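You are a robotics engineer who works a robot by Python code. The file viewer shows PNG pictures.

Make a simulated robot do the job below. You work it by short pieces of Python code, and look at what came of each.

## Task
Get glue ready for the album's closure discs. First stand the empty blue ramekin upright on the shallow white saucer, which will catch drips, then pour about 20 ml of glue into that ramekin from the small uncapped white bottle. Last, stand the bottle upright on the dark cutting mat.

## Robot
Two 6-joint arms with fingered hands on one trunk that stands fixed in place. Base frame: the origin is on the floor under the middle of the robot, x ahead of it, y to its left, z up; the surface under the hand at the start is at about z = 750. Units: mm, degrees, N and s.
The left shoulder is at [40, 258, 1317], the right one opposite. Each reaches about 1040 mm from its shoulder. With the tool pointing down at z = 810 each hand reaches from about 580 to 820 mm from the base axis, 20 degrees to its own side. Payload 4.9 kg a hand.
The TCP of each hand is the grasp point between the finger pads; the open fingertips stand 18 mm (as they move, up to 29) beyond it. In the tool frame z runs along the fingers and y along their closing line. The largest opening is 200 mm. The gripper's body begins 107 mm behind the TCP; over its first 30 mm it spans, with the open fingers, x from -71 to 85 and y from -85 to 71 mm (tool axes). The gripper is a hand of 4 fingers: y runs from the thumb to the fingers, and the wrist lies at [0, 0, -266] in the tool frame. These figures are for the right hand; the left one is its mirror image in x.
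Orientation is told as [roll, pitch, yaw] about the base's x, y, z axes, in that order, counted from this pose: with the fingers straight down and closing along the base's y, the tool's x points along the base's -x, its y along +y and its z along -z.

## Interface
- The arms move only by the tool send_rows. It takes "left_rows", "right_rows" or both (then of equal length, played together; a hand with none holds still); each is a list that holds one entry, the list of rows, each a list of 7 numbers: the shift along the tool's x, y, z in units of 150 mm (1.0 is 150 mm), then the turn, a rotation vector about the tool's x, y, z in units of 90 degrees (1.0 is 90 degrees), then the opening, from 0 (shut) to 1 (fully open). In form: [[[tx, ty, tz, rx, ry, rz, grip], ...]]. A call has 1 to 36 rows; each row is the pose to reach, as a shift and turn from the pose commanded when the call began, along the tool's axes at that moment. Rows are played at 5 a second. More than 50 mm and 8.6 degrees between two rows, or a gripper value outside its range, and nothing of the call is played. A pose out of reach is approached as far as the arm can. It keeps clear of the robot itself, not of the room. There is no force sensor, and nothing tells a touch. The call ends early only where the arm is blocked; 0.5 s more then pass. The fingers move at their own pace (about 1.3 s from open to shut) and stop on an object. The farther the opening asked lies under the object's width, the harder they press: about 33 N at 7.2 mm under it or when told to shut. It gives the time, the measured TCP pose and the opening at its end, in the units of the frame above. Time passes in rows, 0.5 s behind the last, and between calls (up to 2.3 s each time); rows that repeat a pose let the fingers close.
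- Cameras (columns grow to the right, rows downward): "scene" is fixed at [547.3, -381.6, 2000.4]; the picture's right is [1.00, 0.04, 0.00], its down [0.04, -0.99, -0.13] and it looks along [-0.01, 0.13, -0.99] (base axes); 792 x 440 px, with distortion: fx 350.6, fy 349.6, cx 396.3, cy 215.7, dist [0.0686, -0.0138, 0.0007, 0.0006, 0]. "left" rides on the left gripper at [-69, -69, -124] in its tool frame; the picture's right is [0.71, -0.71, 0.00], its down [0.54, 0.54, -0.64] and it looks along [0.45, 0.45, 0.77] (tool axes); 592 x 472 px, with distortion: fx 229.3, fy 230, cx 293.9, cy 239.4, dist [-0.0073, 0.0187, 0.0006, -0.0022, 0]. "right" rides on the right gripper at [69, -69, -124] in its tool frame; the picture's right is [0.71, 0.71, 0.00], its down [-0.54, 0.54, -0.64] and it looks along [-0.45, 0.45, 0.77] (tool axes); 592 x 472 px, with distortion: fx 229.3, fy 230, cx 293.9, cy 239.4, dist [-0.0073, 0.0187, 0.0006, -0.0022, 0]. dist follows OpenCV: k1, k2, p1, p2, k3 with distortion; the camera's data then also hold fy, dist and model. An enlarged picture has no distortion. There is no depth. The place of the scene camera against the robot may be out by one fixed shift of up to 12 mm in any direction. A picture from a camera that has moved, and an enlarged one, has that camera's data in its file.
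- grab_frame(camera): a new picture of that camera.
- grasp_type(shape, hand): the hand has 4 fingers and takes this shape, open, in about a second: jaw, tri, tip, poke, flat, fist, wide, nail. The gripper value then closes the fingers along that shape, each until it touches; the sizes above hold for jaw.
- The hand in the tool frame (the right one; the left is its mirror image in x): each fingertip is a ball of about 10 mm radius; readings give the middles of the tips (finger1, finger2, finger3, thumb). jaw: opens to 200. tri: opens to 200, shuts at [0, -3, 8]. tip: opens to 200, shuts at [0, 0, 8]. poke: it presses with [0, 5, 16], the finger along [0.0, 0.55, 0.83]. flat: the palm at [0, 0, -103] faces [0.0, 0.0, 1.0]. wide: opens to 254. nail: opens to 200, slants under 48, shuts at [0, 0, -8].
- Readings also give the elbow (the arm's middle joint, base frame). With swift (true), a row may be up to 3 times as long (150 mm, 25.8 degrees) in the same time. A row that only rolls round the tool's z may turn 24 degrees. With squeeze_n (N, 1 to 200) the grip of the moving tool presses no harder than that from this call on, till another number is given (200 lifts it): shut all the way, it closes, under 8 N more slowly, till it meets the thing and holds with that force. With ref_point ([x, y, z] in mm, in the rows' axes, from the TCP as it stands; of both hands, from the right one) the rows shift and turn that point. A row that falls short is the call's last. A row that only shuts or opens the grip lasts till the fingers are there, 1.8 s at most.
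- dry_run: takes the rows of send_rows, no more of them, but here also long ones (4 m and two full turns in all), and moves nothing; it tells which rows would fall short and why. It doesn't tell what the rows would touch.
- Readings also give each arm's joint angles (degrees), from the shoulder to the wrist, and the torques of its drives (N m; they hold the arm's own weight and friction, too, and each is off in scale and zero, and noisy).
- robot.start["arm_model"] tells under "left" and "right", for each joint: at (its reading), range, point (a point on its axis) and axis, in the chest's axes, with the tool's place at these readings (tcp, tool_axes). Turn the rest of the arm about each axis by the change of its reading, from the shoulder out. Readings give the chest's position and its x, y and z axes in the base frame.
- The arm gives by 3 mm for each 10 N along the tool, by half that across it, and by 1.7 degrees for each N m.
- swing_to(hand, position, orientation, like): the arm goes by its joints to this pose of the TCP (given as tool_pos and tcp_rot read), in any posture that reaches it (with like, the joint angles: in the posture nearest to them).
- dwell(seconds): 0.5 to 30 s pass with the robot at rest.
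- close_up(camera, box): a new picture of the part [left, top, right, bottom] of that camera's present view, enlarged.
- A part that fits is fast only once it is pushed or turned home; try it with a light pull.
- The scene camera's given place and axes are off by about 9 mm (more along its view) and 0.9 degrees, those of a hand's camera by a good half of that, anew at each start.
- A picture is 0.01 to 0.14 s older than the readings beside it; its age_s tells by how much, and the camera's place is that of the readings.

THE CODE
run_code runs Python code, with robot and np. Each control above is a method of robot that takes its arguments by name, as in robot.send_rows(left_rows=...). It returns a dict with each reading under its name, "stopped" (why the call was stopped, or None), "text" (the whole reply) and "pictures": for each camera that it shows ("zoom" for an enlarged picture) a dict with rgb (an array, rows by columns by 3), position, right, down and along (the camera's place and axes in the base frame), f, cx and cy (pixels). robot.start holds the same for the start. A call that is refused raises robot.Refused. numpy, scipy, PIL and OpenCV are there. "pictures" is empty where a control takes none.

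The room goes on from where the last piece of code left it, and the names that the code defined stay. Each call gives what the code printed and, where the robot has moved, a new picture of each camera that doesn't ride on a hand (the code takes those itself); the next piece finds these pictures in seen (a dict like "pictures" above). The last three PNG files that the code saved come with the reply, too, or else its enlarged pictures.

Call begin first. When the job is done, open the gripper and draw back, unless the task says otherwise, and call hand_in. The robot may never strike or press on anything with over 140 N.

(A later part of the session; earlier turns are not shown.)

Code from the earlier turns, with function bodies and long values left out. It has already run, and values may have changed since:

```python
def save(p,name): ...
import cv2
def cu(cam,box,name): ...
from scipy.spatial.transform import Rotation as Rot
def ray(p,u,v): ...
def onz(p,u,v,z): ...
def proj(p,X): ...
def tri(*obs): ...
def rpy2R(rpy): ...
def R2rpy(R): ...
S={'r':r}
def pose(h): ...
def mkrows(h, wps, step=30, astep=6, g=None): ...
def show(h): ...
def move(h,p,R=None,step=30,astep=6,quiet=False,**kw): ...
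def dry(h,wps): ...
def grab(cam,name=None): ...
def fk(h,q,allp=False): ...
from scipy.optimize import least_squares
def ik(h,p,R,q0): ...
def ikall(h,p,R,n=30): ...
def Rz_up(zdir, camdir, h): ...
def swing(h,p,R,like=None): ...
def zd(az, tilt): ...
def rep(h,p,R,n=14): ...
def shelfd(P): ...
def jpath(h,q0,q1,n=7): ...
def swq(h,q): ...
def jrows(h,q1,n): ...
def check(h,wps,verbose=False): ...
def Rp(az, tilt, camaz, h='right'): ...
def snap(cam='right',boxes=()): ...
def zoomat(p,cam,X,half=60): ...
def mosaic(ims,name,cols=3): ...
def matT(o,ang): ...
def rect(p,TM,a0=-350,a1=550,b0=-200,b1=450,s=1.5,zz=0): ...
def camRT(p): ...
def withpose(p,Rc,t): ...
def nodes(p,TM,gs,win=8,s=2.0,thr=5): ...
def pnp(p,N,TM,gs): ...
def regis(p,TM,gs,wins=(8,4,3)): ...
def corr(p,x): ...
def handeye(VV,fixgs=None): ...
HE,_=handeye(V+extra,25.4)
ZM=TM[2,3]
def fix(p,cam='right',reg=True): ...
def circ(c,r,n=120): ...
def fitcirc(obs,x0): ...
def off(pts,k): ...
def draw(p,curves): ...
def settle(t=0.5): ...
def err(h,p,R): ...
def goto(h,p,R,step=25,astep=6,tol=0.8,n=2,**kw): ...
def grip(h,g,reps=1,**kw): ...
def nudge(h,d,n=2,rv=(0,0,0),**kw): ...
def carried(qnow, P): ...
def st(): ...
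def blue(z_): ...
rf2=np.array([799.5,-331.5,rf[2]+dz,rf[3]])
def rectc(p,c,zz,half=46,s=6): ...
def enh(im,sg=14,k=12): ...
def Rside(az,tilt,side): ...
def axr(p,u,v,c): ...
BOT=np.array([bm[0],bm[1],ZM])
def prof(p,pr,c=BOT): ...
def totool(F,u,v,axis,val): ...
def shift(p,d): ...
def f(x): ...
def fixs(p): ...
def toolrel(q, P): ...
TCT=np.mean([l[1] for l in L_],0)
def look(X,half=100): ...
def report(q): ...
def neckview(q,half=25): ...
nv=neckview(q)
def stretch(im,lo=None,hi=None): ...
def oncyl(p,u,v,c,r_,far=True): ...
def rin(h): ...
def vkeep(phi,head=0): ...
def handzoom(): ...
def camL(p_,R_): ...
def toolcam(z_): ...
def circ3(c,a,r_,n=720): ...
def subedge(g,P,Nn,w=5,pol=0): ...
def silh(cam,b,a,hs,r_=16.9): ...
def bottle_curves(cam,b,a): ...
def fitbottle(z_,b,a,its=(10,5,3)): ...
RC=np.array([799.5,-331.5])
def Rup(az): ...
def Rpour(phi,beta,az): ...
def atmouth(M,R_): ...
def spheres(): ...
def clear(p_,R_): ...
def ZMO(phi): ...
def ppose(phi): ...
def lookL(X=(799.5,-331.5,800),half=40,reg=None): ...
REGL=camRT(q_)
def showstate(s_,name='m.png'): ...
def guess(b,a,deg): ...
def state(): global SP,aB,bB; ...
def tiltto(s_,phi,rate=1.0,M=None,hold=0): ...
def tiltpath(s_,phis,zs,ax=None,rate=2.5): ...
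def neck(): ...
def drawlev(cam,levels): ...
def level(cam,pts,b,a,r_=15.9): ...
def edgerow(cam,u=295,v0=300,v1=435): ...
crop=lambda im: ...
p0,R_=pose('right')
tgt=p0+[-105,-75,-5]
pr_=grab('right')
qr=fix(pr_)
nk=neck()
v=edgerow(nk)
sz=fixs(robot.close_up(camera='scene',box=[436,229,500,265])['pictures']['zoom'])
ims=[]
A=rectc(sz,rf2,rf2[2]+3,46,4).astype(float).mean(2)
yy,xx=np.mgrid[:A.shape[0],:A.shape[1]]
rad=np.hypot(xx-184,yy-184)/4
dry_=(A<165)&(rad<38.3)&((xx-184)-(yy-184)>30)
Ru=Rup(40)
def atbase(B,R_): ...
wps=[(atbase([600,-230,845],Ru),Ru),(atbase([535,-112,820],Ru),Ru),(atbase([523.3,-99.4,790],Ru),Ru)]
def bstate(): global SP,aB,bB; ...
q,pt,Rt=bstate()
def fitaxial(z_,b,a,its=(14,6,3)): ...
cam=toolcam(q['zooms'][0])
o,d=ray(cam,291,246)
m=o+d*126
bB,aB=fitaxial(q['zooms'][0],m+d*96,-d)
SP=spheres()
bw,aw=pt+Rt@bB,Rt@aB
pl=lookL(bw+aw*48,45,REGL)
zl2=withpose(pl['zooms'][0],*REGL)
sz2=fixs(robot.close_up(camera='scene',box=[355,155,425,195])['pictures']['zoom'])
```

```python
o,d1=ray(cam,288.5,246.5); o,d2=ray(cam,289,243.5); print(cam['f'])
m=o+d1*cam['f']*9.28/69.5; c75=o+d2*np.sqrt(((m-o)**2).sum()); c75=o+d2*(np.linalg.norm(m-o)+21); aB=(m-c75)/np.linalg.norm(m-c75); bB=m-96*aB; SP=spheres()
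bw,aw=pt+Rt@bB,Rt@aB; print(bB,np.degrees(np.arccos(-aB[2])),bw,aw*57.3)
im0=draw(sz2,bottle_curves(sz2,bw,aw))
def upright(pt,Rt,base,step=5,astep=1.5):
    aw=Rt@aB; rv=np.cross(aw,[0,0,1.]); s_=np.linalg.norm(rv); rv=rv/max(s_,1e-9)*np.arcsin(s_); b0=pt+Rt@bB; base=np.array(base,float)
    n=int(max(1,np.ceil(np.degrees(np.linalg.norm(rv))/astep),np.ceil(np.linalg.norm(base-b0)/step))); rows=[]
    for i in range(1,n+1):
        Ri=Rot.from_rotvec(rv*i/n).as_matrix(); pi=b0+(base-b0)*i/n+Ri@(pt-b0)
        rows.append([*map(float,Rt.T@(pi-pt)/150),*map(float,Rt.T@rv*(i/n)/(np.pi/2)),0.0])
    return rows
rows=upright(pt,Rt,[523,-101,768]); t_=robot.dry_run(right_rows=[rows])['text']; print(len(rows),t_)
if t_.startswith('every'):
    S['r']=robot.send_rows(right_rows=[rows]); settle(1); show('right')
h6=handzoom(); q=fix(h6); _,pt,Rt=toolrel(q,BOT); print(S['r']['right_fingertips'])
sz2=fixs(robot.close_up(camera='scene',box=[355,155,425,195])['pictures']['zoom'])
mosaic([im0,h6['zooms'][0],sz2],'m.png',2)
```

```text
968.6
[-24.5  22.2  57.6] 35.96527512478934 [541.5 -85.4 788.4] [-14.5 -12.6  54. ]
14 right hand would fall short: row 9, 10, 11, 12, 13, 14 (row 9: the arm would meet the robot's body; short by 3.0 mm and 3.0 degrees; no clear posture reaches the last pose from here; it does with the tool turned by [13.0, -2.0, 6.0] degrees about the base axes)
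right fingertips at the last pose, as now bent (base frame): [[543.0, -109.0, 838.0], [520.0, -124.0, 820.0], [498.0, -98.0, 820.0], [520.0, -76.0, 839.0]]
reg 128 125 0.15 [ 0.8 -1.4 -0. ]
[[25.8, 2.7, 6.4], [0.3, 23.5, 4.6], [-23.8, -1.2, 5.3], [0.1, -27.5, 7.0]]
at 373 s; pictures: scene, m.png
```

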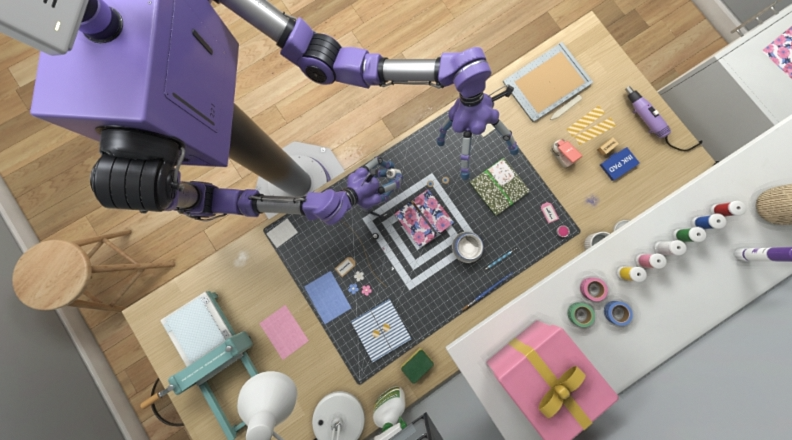

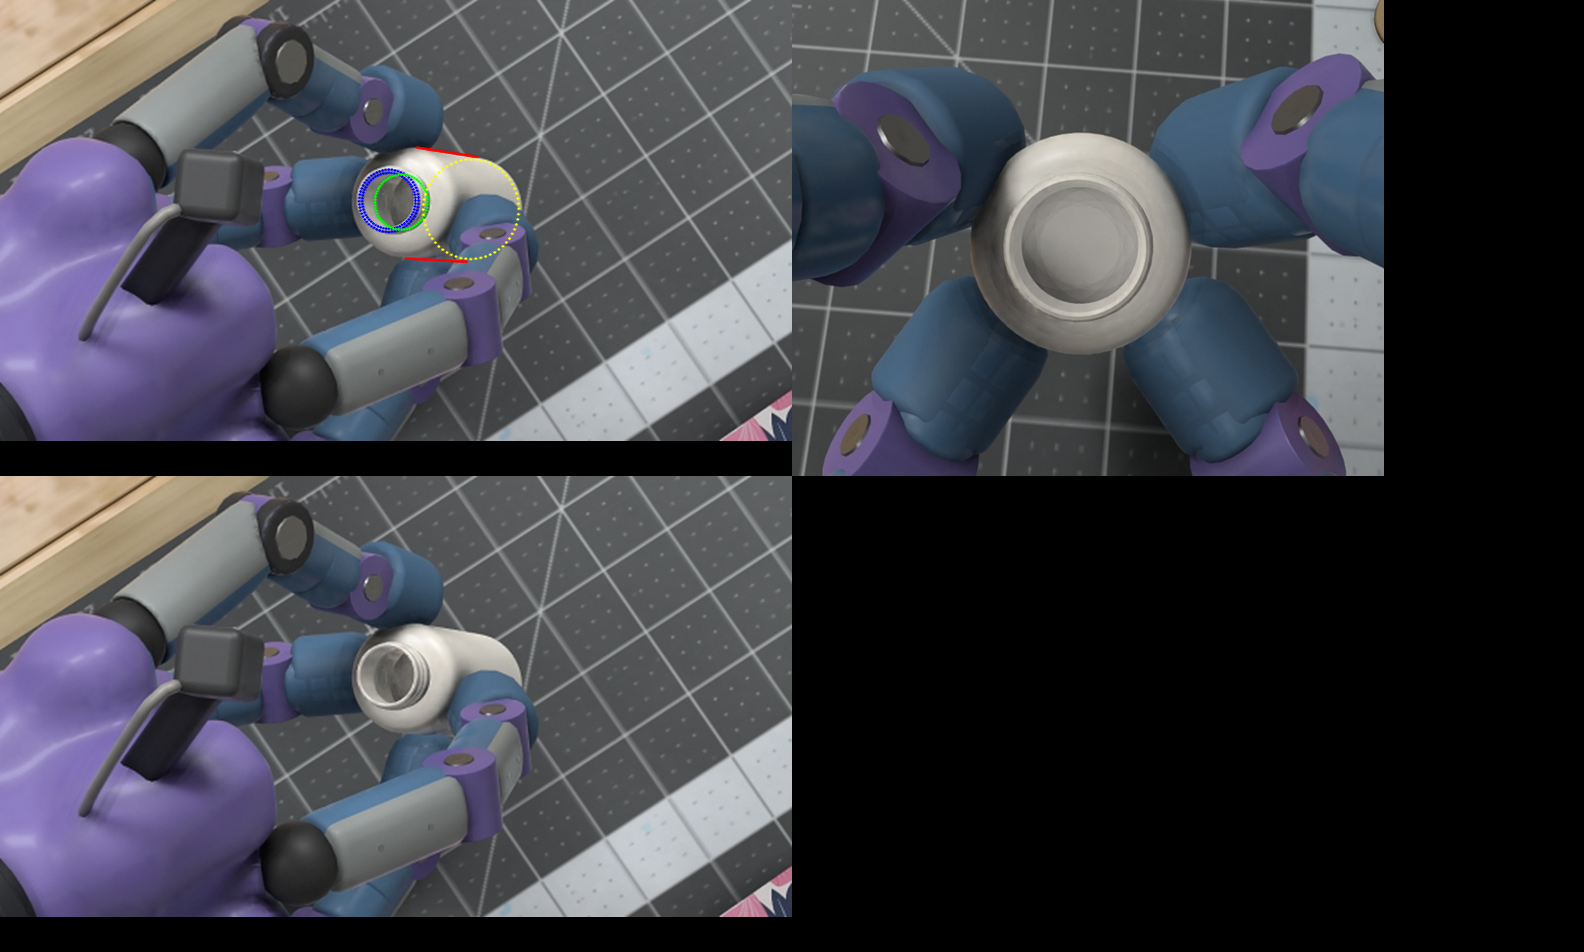

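```python
def upright2(pt,Rt,base,yaw,step=3,astep=1.0,extra=0):
    aw=Rt@aB; rv=np.cross(aw,[0,0,1.]); s_=np.linalg.norm(rv); rv=rv/max(s_,1e-9)*(np.arcsin(s_)+np.radians(extra)); b0=pt+Rt@bB; base=np.array(base,float)
    rv=(Rot.from_euler('z',yaw,degrees=True)*Rot.from_rotvec(rv)).as_rotvec()
    n=int(min(36,max(1,np.ceil(np.degrees(np.linalg.norm(rv))/astep),np.ceil(np.linalg.norm(base-b0)/step)))); rows=[]
    for i in range(1,n+1):
        Ri=Rot.from_rotvec(rv*i/n).as_matrix(); pi=b0+(base-b0)*i/n+Ri@(pt-b0)
        rows.append([*map(float,Rt.T@(pi-pt)/150),*map(float,Rt.T@rv*(i/n)/(np.pi/2)),0.0])
    return rows
for base in [(535,-110,762),(540,-120,762)]:
    for yaw in [10,20,30]:
        for ex in [0,6]:
            print(base,yaw,ex,robot.dry_run(right_rows=[upright2(pt,Rt,base,yaw,extra=ex)])['text'].split('\n')[0][:130])
```

```text
(535, -110, 762) 10 0 every row is in reach
(535, -110, 762) 10 6 right hand would fall short: row 25, 26, 27, 28 (row 25: the arm would meet the robot's body; short by 3.0 mm and 3.0 degrees; no 
(535, -110, 762) 20 0 every row is in reach
(535, -110, 762) 20 6 every row is in reach
(535, -110, 762) 30 0 every row is in reach
(535, -110, 762) 30 6 every row is in reach
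(540, -120, 762) 10 0 every row is in reach
(540, -120, 762) 10 6 every row is in reach
(540, -120, 762) 20 0 every row is in reach
(540, -120, 762) 20 6 every row is in reach
(540, -120, 762) 30 0 every row is in reach
(540, -120, 762) 30 6 every row is in reach
at 373 s; pictures: scene
```

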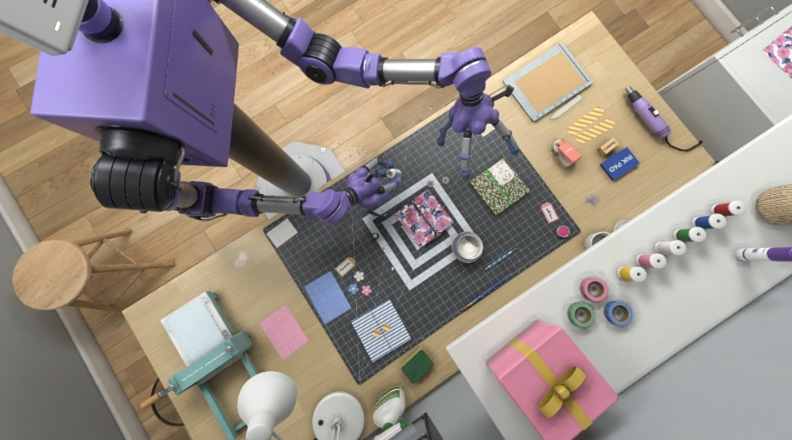

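```python
rows=upright2(pt,Rt,(532,-112,761),22,astep=1.2); print(len(rows))
S['r']=robot.send_rows(right_rows=[rows[:len(rows)//2]]); settle(1); show('right')
h6=handzoom(); q=fix(h6); _,pt,Rt=toolrel(q,BOT); print(S['r']['right_fingertips'])
bw,aw=pt+Rt@bB,Rt@aB; print(bw,aw*57.3)
sz2=fixs(robot.close_up(camera='scene',box=[358,158,428,198])['pictures']['zoom'])
mosaic([h6['zooms'][0],draw(sz2,bottle_curves(sz2,bw,aw))],'m.png',2)
```

```text
25
right t 376.7 pos [523.9, -110.9, 838.3] rot [-35.5, 31.7, 176.1] w 40.3 q [-9.8, -0.3, 0.0, 116.0, 60.7, -89.7, 110.3] elb [8.3, -256.5, 940.1] stopped None
reg 82 82 0.09 [ 0.3  0.1 -0.4]
[[25.6, 1.0, 6.8], [-0.1, 22.8, 5.3], [-24.1, 0.0, 5.9], [0.1, -27.5, 7.0]]
[536.1 -96.8 774.7] [-6.8 -7.6 56.4]
at 377 s; pictures: scene, m.png
```

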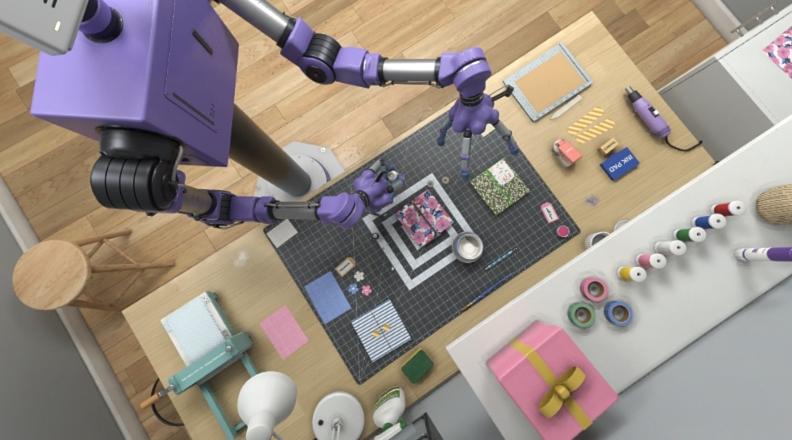

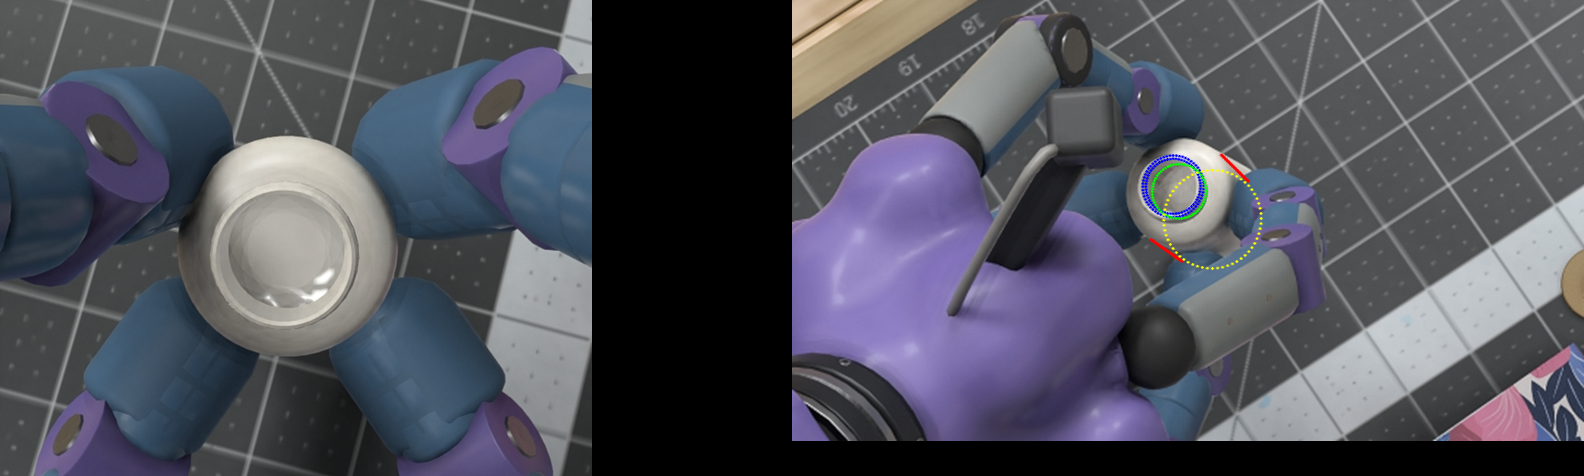

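```python
def manual(cam,mc,mr,bc):
    global bB,aB,SP
    o,d1=ray(cam,*mc); o,d2=ray(cam,*bc); D=cam['f']*9.28/mr; m=o+d1*D; c75=o+d2*(D+21); aB=(m-c75)/np.linalg.norm(m-c75); bB=m-96*aB; SP=spheres()
    print('in hand',bB,np.degrees(np.arccos(-aB[2])).round(1))
cam=toolcam(h6['zooms'][0]); manual(cam,(284,256),69,(287.5,246))
bw,aw=pt+Rt@bB,Rt@aB; print(bw,aw*57.3)
rows=upright2(pt,Rt,(533,-113,759),13,astep=1.2); t_=robot.dry_run(right_rows=[rows])['text']; print(len(rows),t_[:200])
if t_.startswith('every'):
    S['r']=robot.send_rows(right_rows=[rows]); settle(1); show('right')
h6=handzoom(); q=fix(h6); _,pt,Rt=toolrel(q,BOT); print(S['r']['right_fingertips'])
bw,aw=pt+Rt@bB,Rt@aB; print(bw,aw*57.3)
sz2=fixs(robot.close_up(camera='scene',box=[358,158,428,198])['pictures']['zoom'])
pl=lookL(bw+aw*48,40,REGL); zl2=withpose(pl['zooms'][0],*REGL)
cam=toolcam(h6['zooms'][0])
mosaic([h6['zooms'][0],draw(sz2,bottle_curves(sz2,bw,aw)),draw(cam,[(circ3(bB+96*aB,aB,9.28,60),(0,0,255)),(circ3(bB+75*aB,aB,16.9,60),(255,0,0))]),draw(zl2,bottle_curves(zl2,bw,aw))],'m.png',2)
```

```text
in hand [-22.5  21.7  59.9] 33.5
[538.7 -95.2 774.4] [-9.  -8.8 55.9]
16 every row is in reach
right fingertips at the last pose, as now bent (base frame): [[556.0, -111.0, 830.0], [540.0, -136.0, 813.0], [510.0, -121.0, 812.0], [522.0, -92.0, 831.0]]
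right t 381.4 pos [528.7, -119.0, 827.0] rot [-24.9, 22.9, -166.1] w 40.0 q [1.1, -1.6, 0.0, 108.8, 66.0, -114.6, 114.6] elb [78.5, -246.4, 943.8] stopped None
reg 57 57 0.12 [ 1.  -1.9  0.3]
[[24.6, 1.9, 6.1], [-0.5, 21.9, 4.5], [-24.1, 0.0, 6.4], [0.1, -27.5, 7.0]]
[ 532.2 -112.8  759.8] [-0.1  0.1 57.3]
at 381 s; pictures: scene, m.png
```

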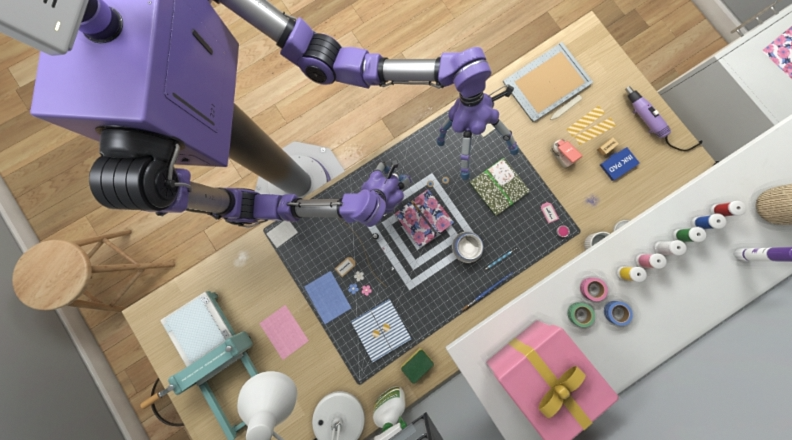

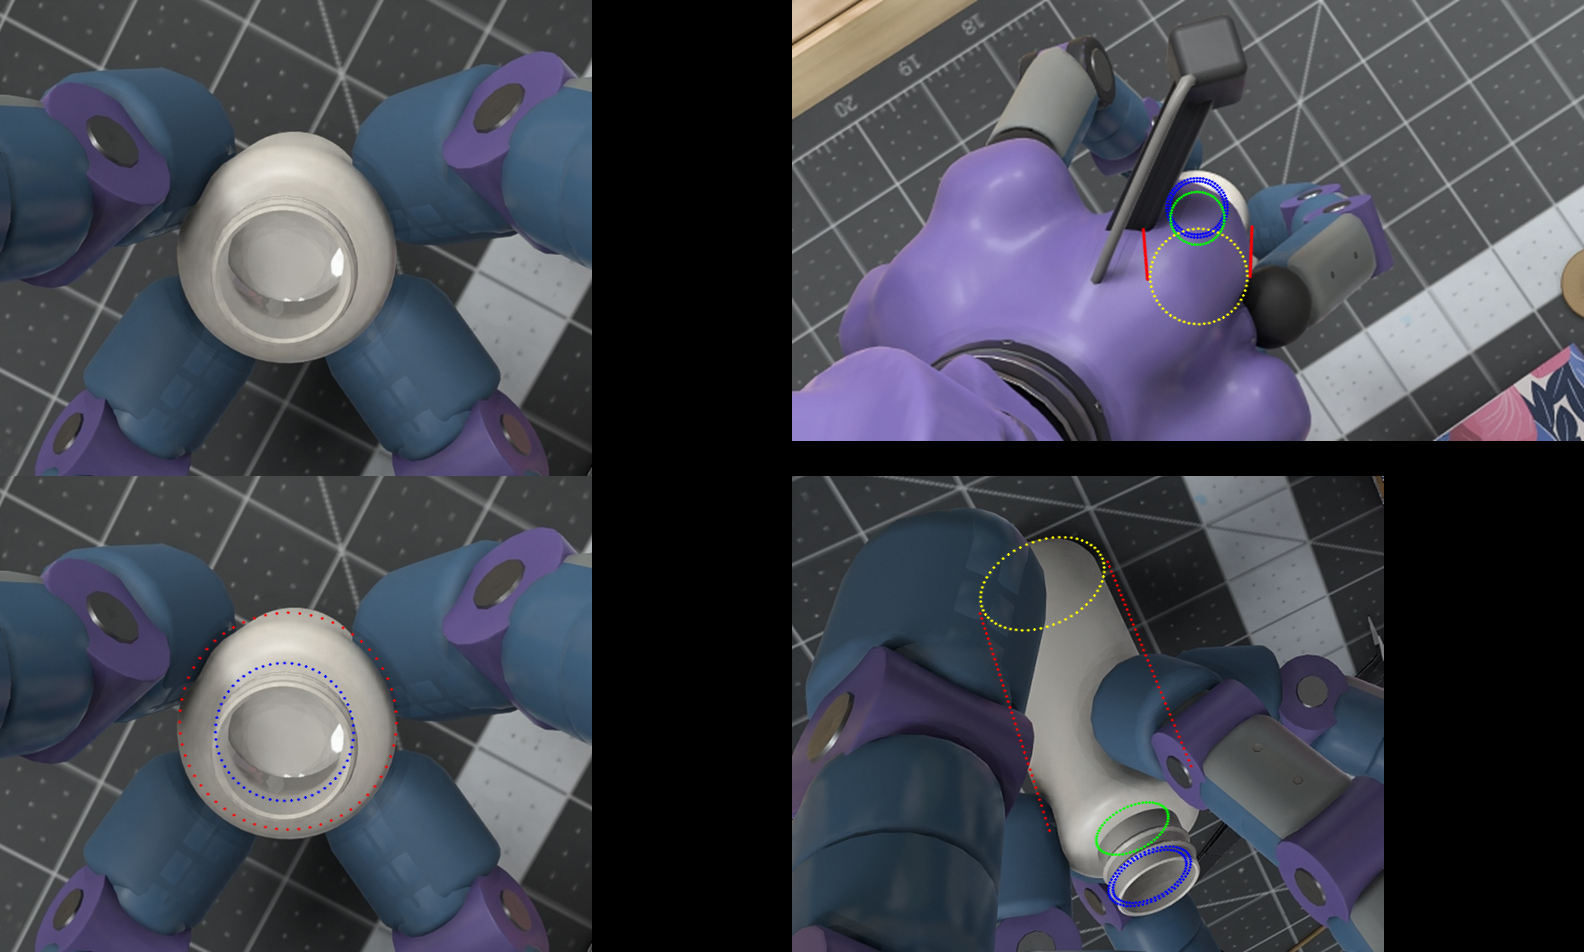

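```python
manual(cam,(284,273),69.5,(287,253))
bw,aw=pt+Rt@bB,Rt@aB; print(bw,aw*57.3)
rows=upright2(pt,Rt,(534,-114,754.5),3,astep=0.9,step=1.0); t_=robot.dry_run(right_rows=[rows])['text']; print(len(rows),t_[:200])
if t_.startswith('every'):
    S['r']=robot.send_rows(right_rows=[rows]); settle(1); show('right')
def both(name='m.png'):
    global q,pt,Rt,cam
    h6=handzoom(); q=fix(h6); _,pt,Rt=toolrel(q,BOT); print(S['r']['right_fingertips'],S['r']['right_joint torques'])
    bw,aw=pt+Rt@bB,Rt@aB; print('base',bw,'lean',aw*57.3)
    pl=lookL(bw+aw*48,40,REGL); zl2=withpose(pl['zooms'][0],*REGL); cam=toolcam(h6['zooms'][0])
    mosaic([h6['zooms'][0],draw(cam,[(circ3(bB+96*aB,aB,9.28,60),(0,0,255)),(circ3(bB+75*aB,aB,16.9,60),(255,0,0))]),draw(zl2,bottle_curves(zl2,bw,aw))],name,3)
both()
```

```text
in hand [-20.5  19.2  60.5] 30.4
[ 533.3 -109.8  761.1] [-1.3 -2.8 57.2]
8 every row is in reach
right fingertips at the last pose, as now bent (base frame): [[557.0, -112.0, 823.0], [543.0, -136.0, 808.0], [513.0, -124.0, 806.0], [523.0, -93.0, 824.0]]
right t 384.3 pos [533.6, -121.2, 820.7] rot [-22.0, 21.2, -162.1] w 40.5 q [3.3, -3.0, 0.0, 106.5, 64.7, -118.5, 113.4] elb [93.2, -237.9, 943.0] stopped None
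reg 59 59 0.12 [ 0.2 -1.   0.7]
[[24.6, 1.9, 6.1], [0.4, 21.5, 4.1], [-22.8, -0.9, 5.1], [-0.8, -26.4, 6.4]] [15.18, -2.48, 1.16, 7.14, 0.95, 1.09, 0.23]
base [ 535.9 -114.   754.2] lean [-0.3  0.1 57.3]
at 384 s; pictures: scene, m.png
```

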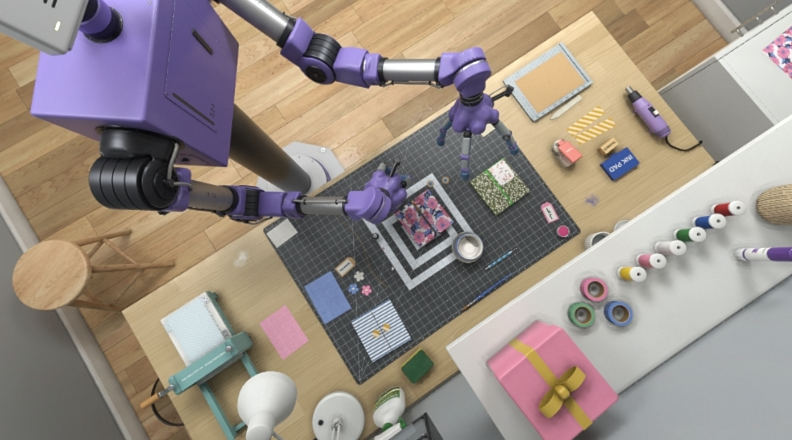

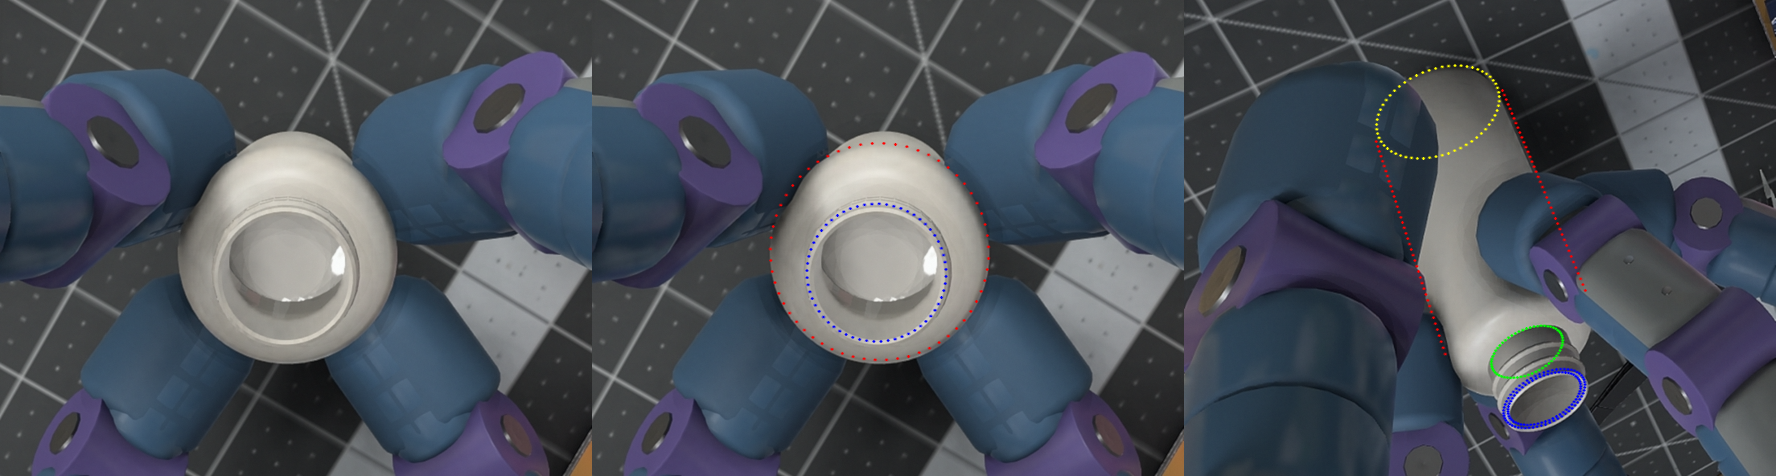

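```python
nudge('right',[0,0,-1.7],n=2); both('m1.png')
nudge('right',[0,0,-1.3],n=2); both('m2.png')
```

```text
right t 385.5 pos [532.5, -120.6, 819.0] rot [-22.1, 21.2, -162.1] w 40.5 q [3.2, -3.0, 0.0, 106.3, 64.6, -118.2, 113.1] elb [93.2, -237.9, 943.0] stopped None
reg 57 57 0.12 [ 2.  -0.5  0.9]
[[25.7, 0.4, 6.6], [1.1, 21.4, 3.8], [-23.1, -0.5, 4.8], [-0.8, -26.4, 6.4]] [15.14, -1.58, 0.67, 7.27, 0.81, 1.01, 0.3]
base [ 536.1 -113.8  752.9] lean [-0.3  0.1 57.3]
right t 386.7 pos [533.6, -119.6, 817.7] rot [-22.2, 21.3, -162.1] w 41.1 q [3.2, -3.0, 0.0, 106.2, 64.5, -117.9, 112.9] elb [93.2, -237.9, 943.0] stopped None
reg 58 58 0.12 [0.5 0.3 1.8]
[[26.0, 0.6, 5.5], [1.1, 21.4, 3.8], [-23.4, -0.2, 5.5], [-0.3, -27.6, 5.5]] [13.37, -0.89, 0.35, 6.69, 0.54, 0.52, 0.28]
base [ 536.4 -113.5  752.1] lean [-0.3  0.1 57.3]
at 387 s; pictures: scene, m1.png, m2.png
```

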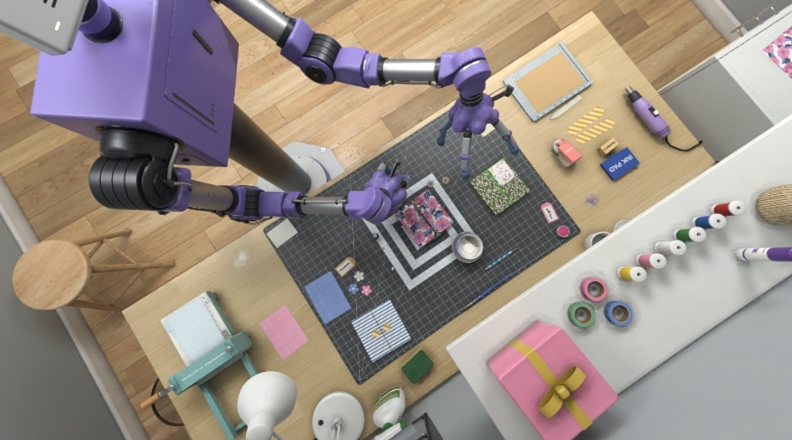

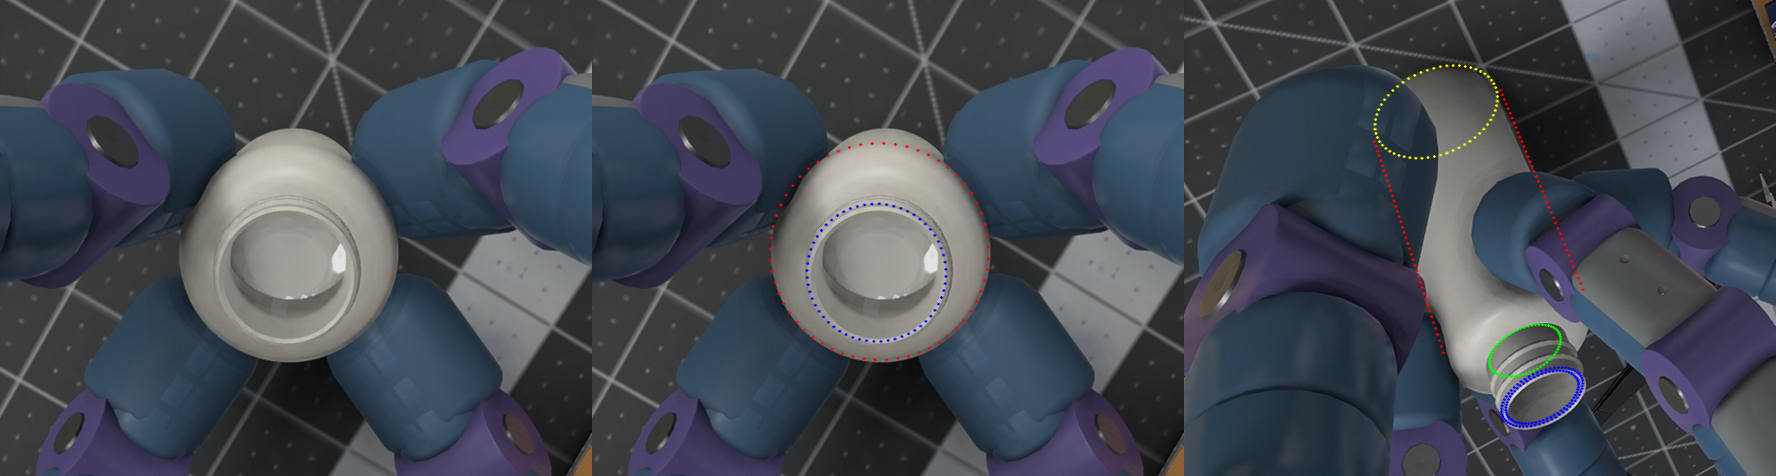

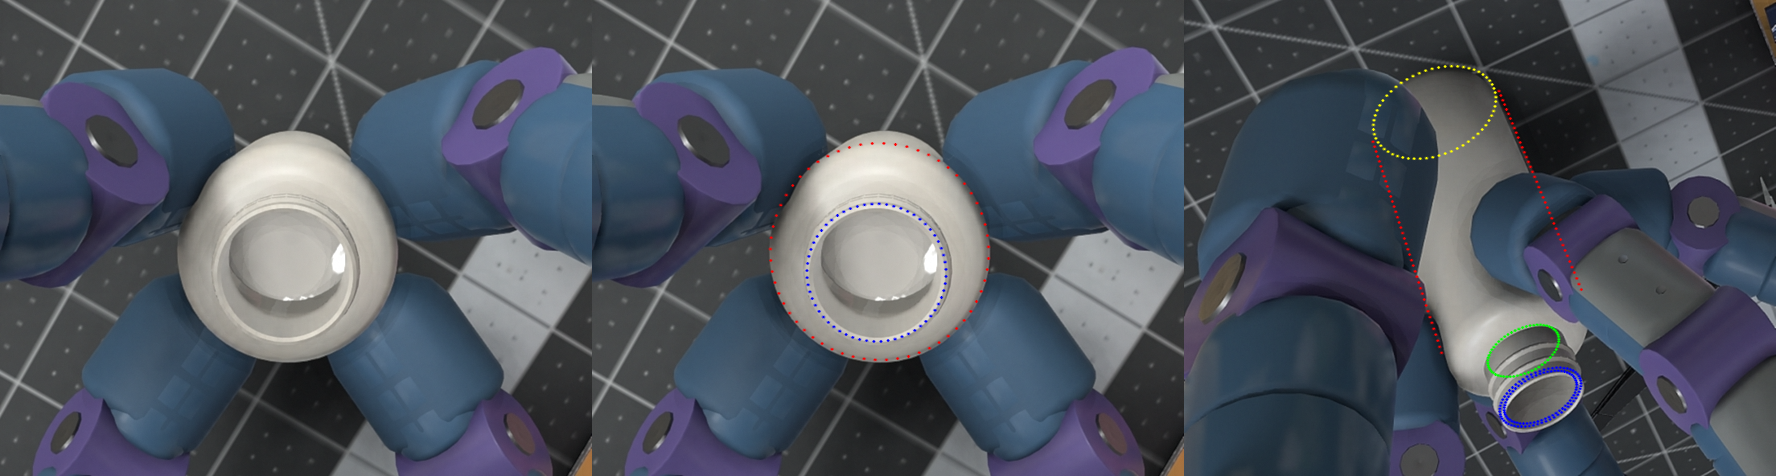

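```python
grip('right',0.48)
h7=handzoom()
p0,R_=pose('right'); tgt=p0-35*R_[:,2]+[0,-10,35]
R2=Rside(60,50,'up'); t2=np.array([500,-165,900.])
print(check('right',[(tgt,R_),(t2,R2)],True))
rows=mkrows('right',[(tgt,R_),(t2,R2)],step=10,astep=3); t_=robot.dry_run(right_rows=[rows])['text']; print(t_[:200])
if t_.startswith('every'):
    S['r']=robot.send_rows(right_rows=[rows]); settle(1); show('right')
grip('right',1.0)
B2=np.array([536,-114,ZM]); qb=look(B2+[0,0,55],62)
mosaic([h7['zooms'][0],qb,qb['zooms'][0]],'m.png',3)
```

```text
grip 96.7 [[57.2, 0.2, 7.7], [0.0, 57.8, 8.1], [-56.3, 0.2, 8.0], [0.1, -57.5, 8.4]]
  q [   5.5    2.2    0.   113.5   77.7 -130.2  126.6] err 0.0 margin 22 jump 7 el [ 108.5 -272.5  948.5] wr [ 472.2 -267.5 1112.9]
  q [ -9.4  24.3   0.  120.1  86.8 -86.7 113.2] err 0.0 margin 24 jump 23 el [  17.1 -411.7  975.6] wr [ 398.3 -341.3 1070.8]
True
every row is in reach
right fingertips at the last pose, as now bent (base frame): [[551.0, -159.0, 924.0], [525.0, -204.0, 862.0], [455.0, -164.0, 863.0], [481.0, -118.0, 925.0]]
right t 393.3 pos [499.5, -166.0, 897.8] rot [-40.3, 32.7, -177.2] w 96.7 q [-9.4, 24.3, 0.0, 119.8, 86.9, -86.6, 112.7] elb [15.6, -411.5, 977.8] stopped None
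grip 198.9 [[109.5, 0.0, 8.6], [0.4, 109.6, 7.9], [-110.1, -0.1, 8.2], [-0.1, -109.6, 8.1]]
reg 117 117 0.08 [ 1.   0.  -0.8]
at 395 s; pictures: scene, m.png
```

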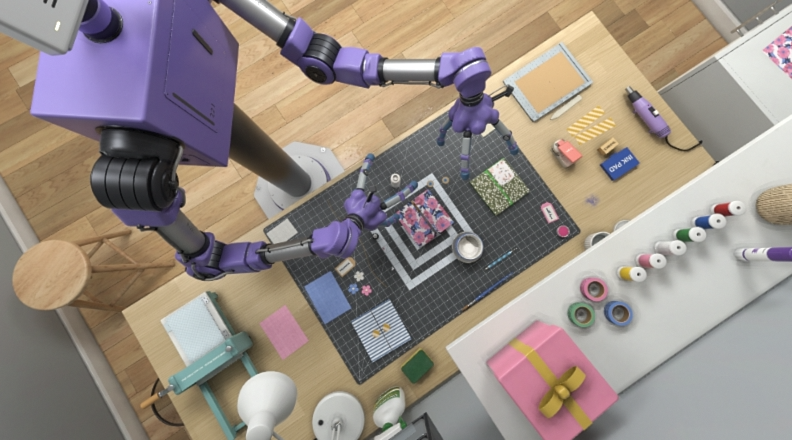

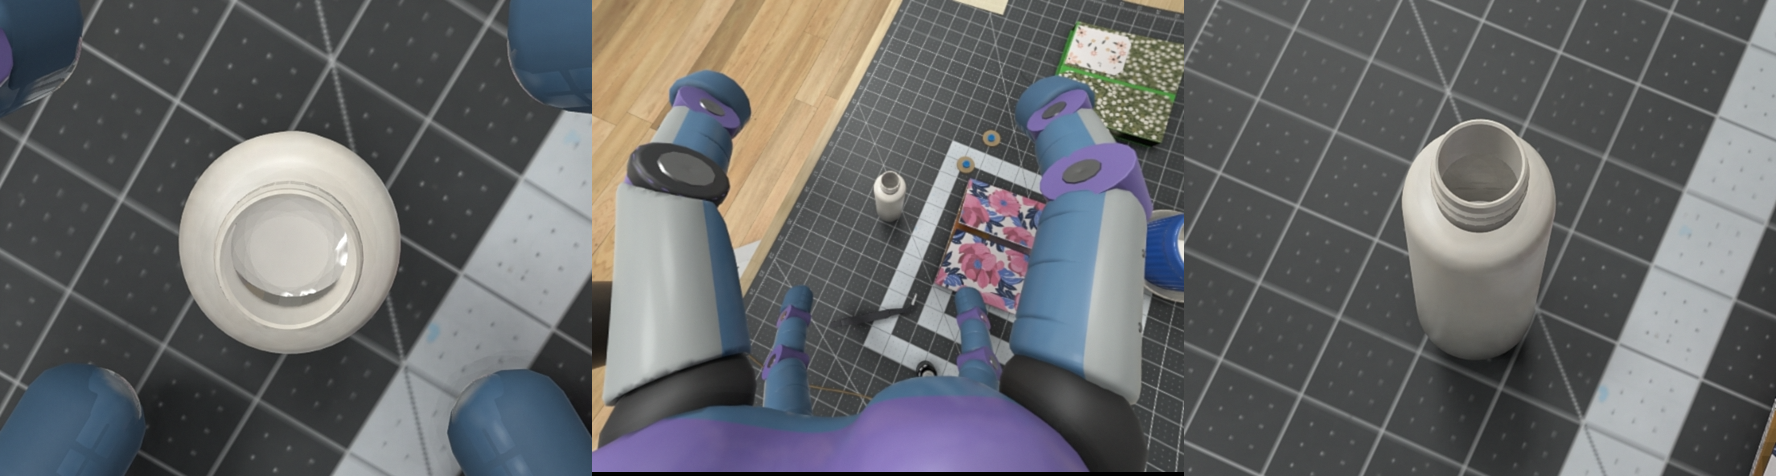

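```python
nudge('right',[12,20,10],n=3)
qb=look(B2+[0,0,55],62); nv2=withpose(zoomat(dict(qb,zooms=[]),'right',B2+[0,0,96],20),*camRT(qb))
g=cv2.GaussianBlur(nv2['rgb'][...,0].astype(np.float32),(0,0),1); c=np.array([*B2[:2],ZM+96])
for w in (22,8,4):
    P=proj(nv2,circ(c,8.3,90)); Nn=P-P.mean(0); Nn/=np.linalg.norm(Nn,axis=1)[:,None]; pts=subedge(g,P,Nn,w,1)
    s_=least_squares(lambda x:[np.linalg.norm(onz(nv2,u,v,c[2])[:2]-x)-8.3 for u,v in pts],c[:2],loss='soft_l1',f_scale=.1); c[:2]=s_.x
print(c,len(pts),np.median(np.abs(s_.fun)),qb['position']-c); B2[:2]=c[:2]
mosaic([nv2,prof(nv2,[(96,8.3,(0,0,255)),(82.45,8.3,(0,255,255)),(50,15.9,(255,0,0)),(45,15.9,(255,255,0)),(40,15.9,(0,255,0))],B2)],'m.png',2)
```

```text
right t 396.8 pos [512.9, -145.5, 909.5] rot [-40.2, 32.6, -177.2] w 198.9 q [-6.3, 18.4, 0.0, 119.6, 84.7, -92.7, 115.6] elb [32.9, -376.0, 960.1] stopped None
reg 118 117 0.08 [-0.5 -0.3  0.7]
[ 536.9 -112.6  848.6] 44 0.1287692266430529 [-36.3 -60.9 217.7]
at 397 s; pictures: scene, m.png
```

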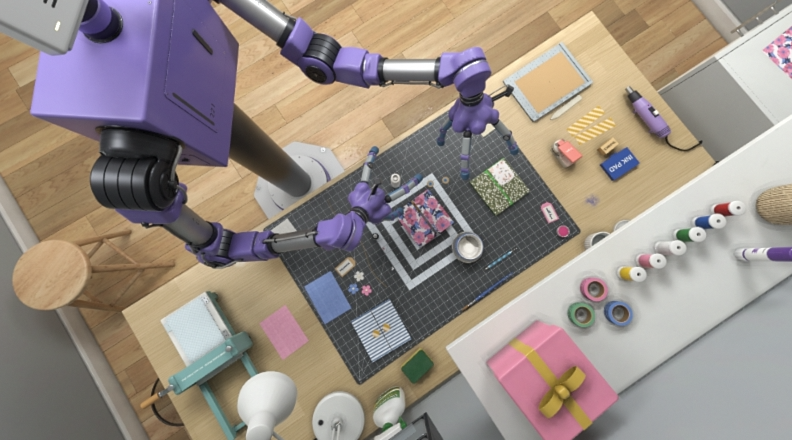

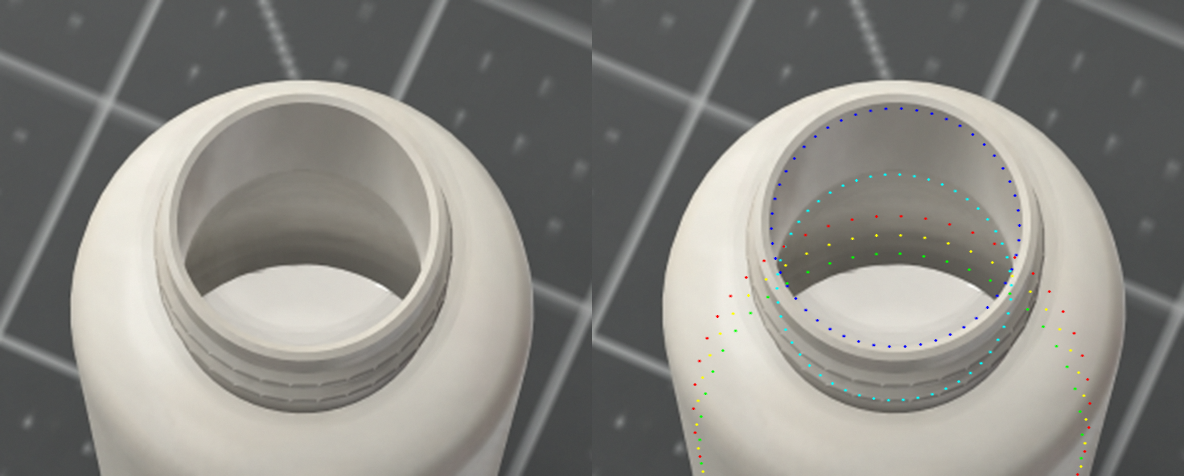

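```python
def arcpts(cam,u0,u1,v0,v1):
    g=cv2.GaussianBlur(cam['rgb'].astype(np.float32).mean(2),(0,0),1.2); out=[]
    uc=(u0+u1)//2; d=np.gradient(g,axis=0); vc=v0+d[v0:v1,uc].argmax()
    for rng in (range(uc,u1,3),range(uc-3,u0,-3)):
        v=vc
        for u in rng:
            k=v-4+d[v-4:v+6,u].argmax(); a,b,c_=d[k-1:k+2,u]; out.append((u,k+0.5*(a-c_)/(a-2*b+c_+1e-9))); v=k
    return np.array(out)
def fitarc(cam,pts,b,a,h0):
    def f(x):
        c=b+a*x[0]; out=[]
        for u,v in pts:
            o,d=ray(cam,u,v); P=o+d*((c-o)@a)/(d@a); e=np.cross(a,o-c); e/=np.linalg.norm(e); out.append(np.linalg.norm(P-c-e*x[2])-x[1])
        return np.array(out)
    s=least_squares(f,[h0,15,0],loss='soft_l1',f_scale=.05); print('level %.1f r %.2f side %.2f med %.3f'%(*s.x,np.median(np.abs(s.fun)))); return s.x
up=np.array([0,0,1.])
def centre(nv2,c,ws=(8,4,3)):
    g=cv2.GaussianBlur(nv2['rgb'][...,0].astype(np.float32),(0,0),1); x=np.array([c[0],c[1],8.3])
    for w in ws:
        P=proj(nv2,circ([x[0],x[1],ZM+96],x[2],90)); Nn=P-P.mean(0); Nn/=np.linalg.norm(Nn,axis=1)[:,None]; pts=subedge(g,P,Nn,w,1)
        s_=least_squares(lambda x:[np.linalg.norm(onz(nv2,u,v,ZM+96)[:2]-x[:2])-x[2] for u,v in pts],x,loss='cauchy',f_scale=.05); x=s_.x
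    print('mouth',np.round(x,2).tolist(),len(pts),np.median(np.abs(s_.fun)).round(3)); return np.array([x[0],x[1],ZM])
cB=centre(nv2,B2+[0.1,0.2,0]); pB=arcpts(nv2,212,392,245,285); fitarc(nv2,pB,cB,up,40); print(level(nv2,[pB[0]],cB,up))
c0_=centre(nv,BOT); p0_=arcpts(nv,225,395,325,360); fitarc(nv,p0_,c0_,up,66); print(level(nv,[p0_[0]],c0_,up))
pA=arcpts(nk,190,405,350,390); fitarc(nk,pA,np.array([-31.5,30.4,36.9]),(np.array([24.9,-24.6,-18.])-[-31.5,30.4,36.9])/96.0,41)
def dots(cam,pts):
    im=cam['rgb'].copy()
    for u,v in pts: cv2.circle(im,(int(u),int(round(v))),1,(255,0,0),-1)
    return im
mosaic([dots(nv,p0_),dots(nk,pA),dots(nv2,pB)],'m.png',3)
```

```text
mouth [537.1, -112.4, 8.49] 73 0.008
level 44.4 r 13.32 side 0.18 med 0.013
[36.1]
mouth [523.13, -99.33, 8.46] 90 0.005
level 66.5 r 15.95 side 0.04 med 0.010
[66.6]
level 52.3 r 11.53 side -0.25 med 0.014
at 397 s; pictures: m.png
```

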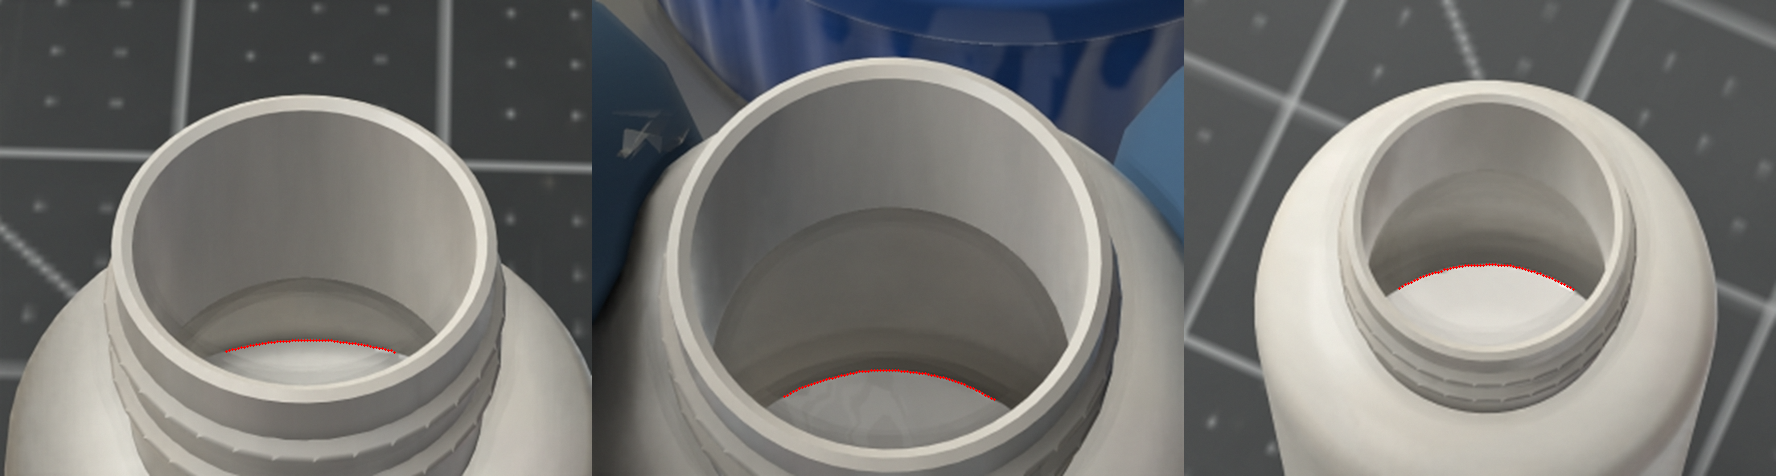

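```python
Rv=Rside(72,47,'up'); Mo=cB+[0,0,96]
def campose(offaz,offd,hz=250): return Mo+zd(offaz,90)*offd+[0,0,hz]-Rv@TCT
vs=[(campose(240,70),Rv),(campose(240,50),Rv),(campose(330,70),Rv),(campose(60,62),Rv),(campose(160,62),Rv)]
print([v[0] for v in vs]); print(check('right',vs,True))
print(robot.dry_run(right_rows=[mkrows('right',vs,1e9,1e9)])['text'])
```

```text
[array([ 506.4, -152.6,  940.4]), array([ 516.4, -135.3,  940.4]), array([ 602.1, -127. ,  940.4]), array([572.4, -38.3, 940.4]), array([483.2, -70.8, 940.4])]
  q [   1.4   21.1    0.   117.3   98.7 -109.   118.4] err 0.0 margin 25 jump 8 el [  81.6 -392.7  969.4] wr [ 446.4 -337.4 1121.6]
  q [   3.3   15.8    0.   116.1   96.3 -113.1  119.7] err 0.0 margin 27 jump 3 el [  93.6 -359.8  960. ] wr [ 456.4 -320.1 1121.6]
  q [  15.9    9.4    0.   101.    92.6 -116.4  116.5] err 0.0 margin 32 jump 8 el [ 172.3 -319.   971.3] wr [ 542.  -311.8 1121.6]
  q [  11.7   -7.     0.   106.9   79.9 -122.3  118.4] err 0.0 margin 16 jump 9 el [ 147.4 -212.9  960.4] wr [ 512.4 -223.1 1121.6]
  q [  -1.    -0.8    0.   122.3   87.2 -123.7  122.4] err 0.0 margin 18 jump 8 el [  66.3 -253.2  942.8] wr [ 423.2 -255.6 1121.6]
True
every row is in reach
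right fingertips at the last pose, as now bent (base frame): [[573.0, -40.0, 991.0], [542.0, -141.0, 877.0], [394.0, -93.0, 877.0], [426.0, 8.0, 991.0]]
at 397 s; pictures: scene
```

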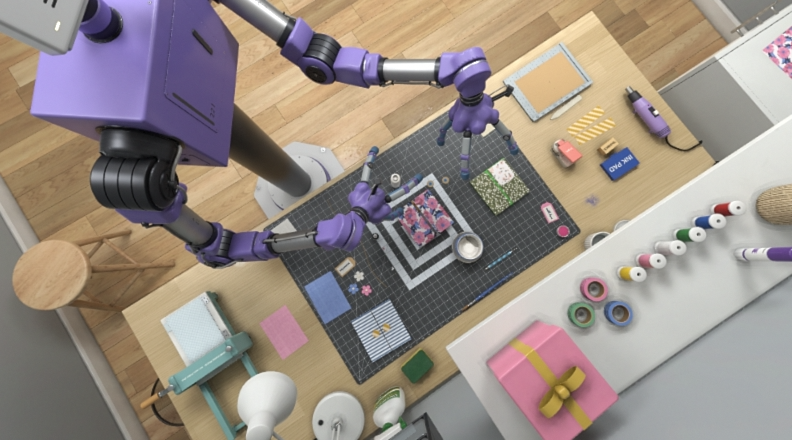

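```python
lw=[([775,90,985],Rp(-35,22,15,'left')),([770,230,1000],Rp(0,12,-15,'left'))]
if check('left',lw,True):
    S['r']=robot.send_rows(left_rows=[mkrows('left',lw,step=20,astep=5)]); settle(); show('left')
NV=[]
for p_,R_ in vs:
    move('right',p_+[0,0,4],R_,step=15,astep=4,quiet=True); settle(0.8)
    qb=look(cB+[0,0,55],62); NV.append(withpose(zoomat(dict(qb,zooms=[]),'right',Mo,16),*camRT(qb))); print(qb['position']-Mo)
ims=[]
for n_ in NV:
    c_=centre(n_,cB,(16,8,4,3)); n_['c']=c_
    ims.append(prof(n_,[(96,8.47,(0,0,255)),(50,15.95,(255,0,0)),(45,15.95,(255,255,0)),(40,15.95,(0,255,0)),(35,15.95,(0,255,255))],c_))
mosaic(ims,'m.png',3); mosaic(NV,'m2.png',3)
```

```text
q [ 45.6 -11.9   0.   70.3 141.1 119.6 -63. ] err 0.0 margin 7 jump 9 el [ 323.9  181.  1084.5] wr [ 693.5  147.  1231.4]
  q [  50.3   -2.9    0.    67.5  127.9  134.1 -108.6] err 0.0 margin 14 jump 12 el [ 347.6  239.2 1103.5] wr [ 714.7  230.  1259.9]
left t 400.8 pos [767.9, 230.9, 998.6] rot [-6.1, -10.5, 30.5] w 199.8 q [49.7, -3.1, 0.0, 68.3, 127.6, 134.2, -108.7] elb [346.8, 237.5, 1100.5] stopped None
reg 113 111 0.08 [ 1.4 -1.4  0.6]
[-34.5 -62.8 253.5]
reg 105 104 0.07 [ 1.3 -0.8  0.8]
[-25.  -44.  254.7]
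reg 122 121 0.07 [ 0.4 -1.1 -0.2]
[ 58.9 -35.2 255. ]
reg 92 92 0.07 [ 1.6 -1.4  1.1]
[ 33.6  52.2 253.3]
reg 76 76 0.06 [ 0.8 -2.4 -0.3]
[-58.5  20.9 252.9]
mouth [537.26, -112.34, 8.49] 86 0.007
mouth [537.02, -112.09, 8.68] 71 0.07
mouth [537.28, -112.39, 8.48] 87 0.008
mouth [537.26, -112.13, 8.7] 66 0.032
mouth [537.07, -112.2, 8.7] 61 0.027
at 412 s; pictures: scene, m.png, m2.png
```

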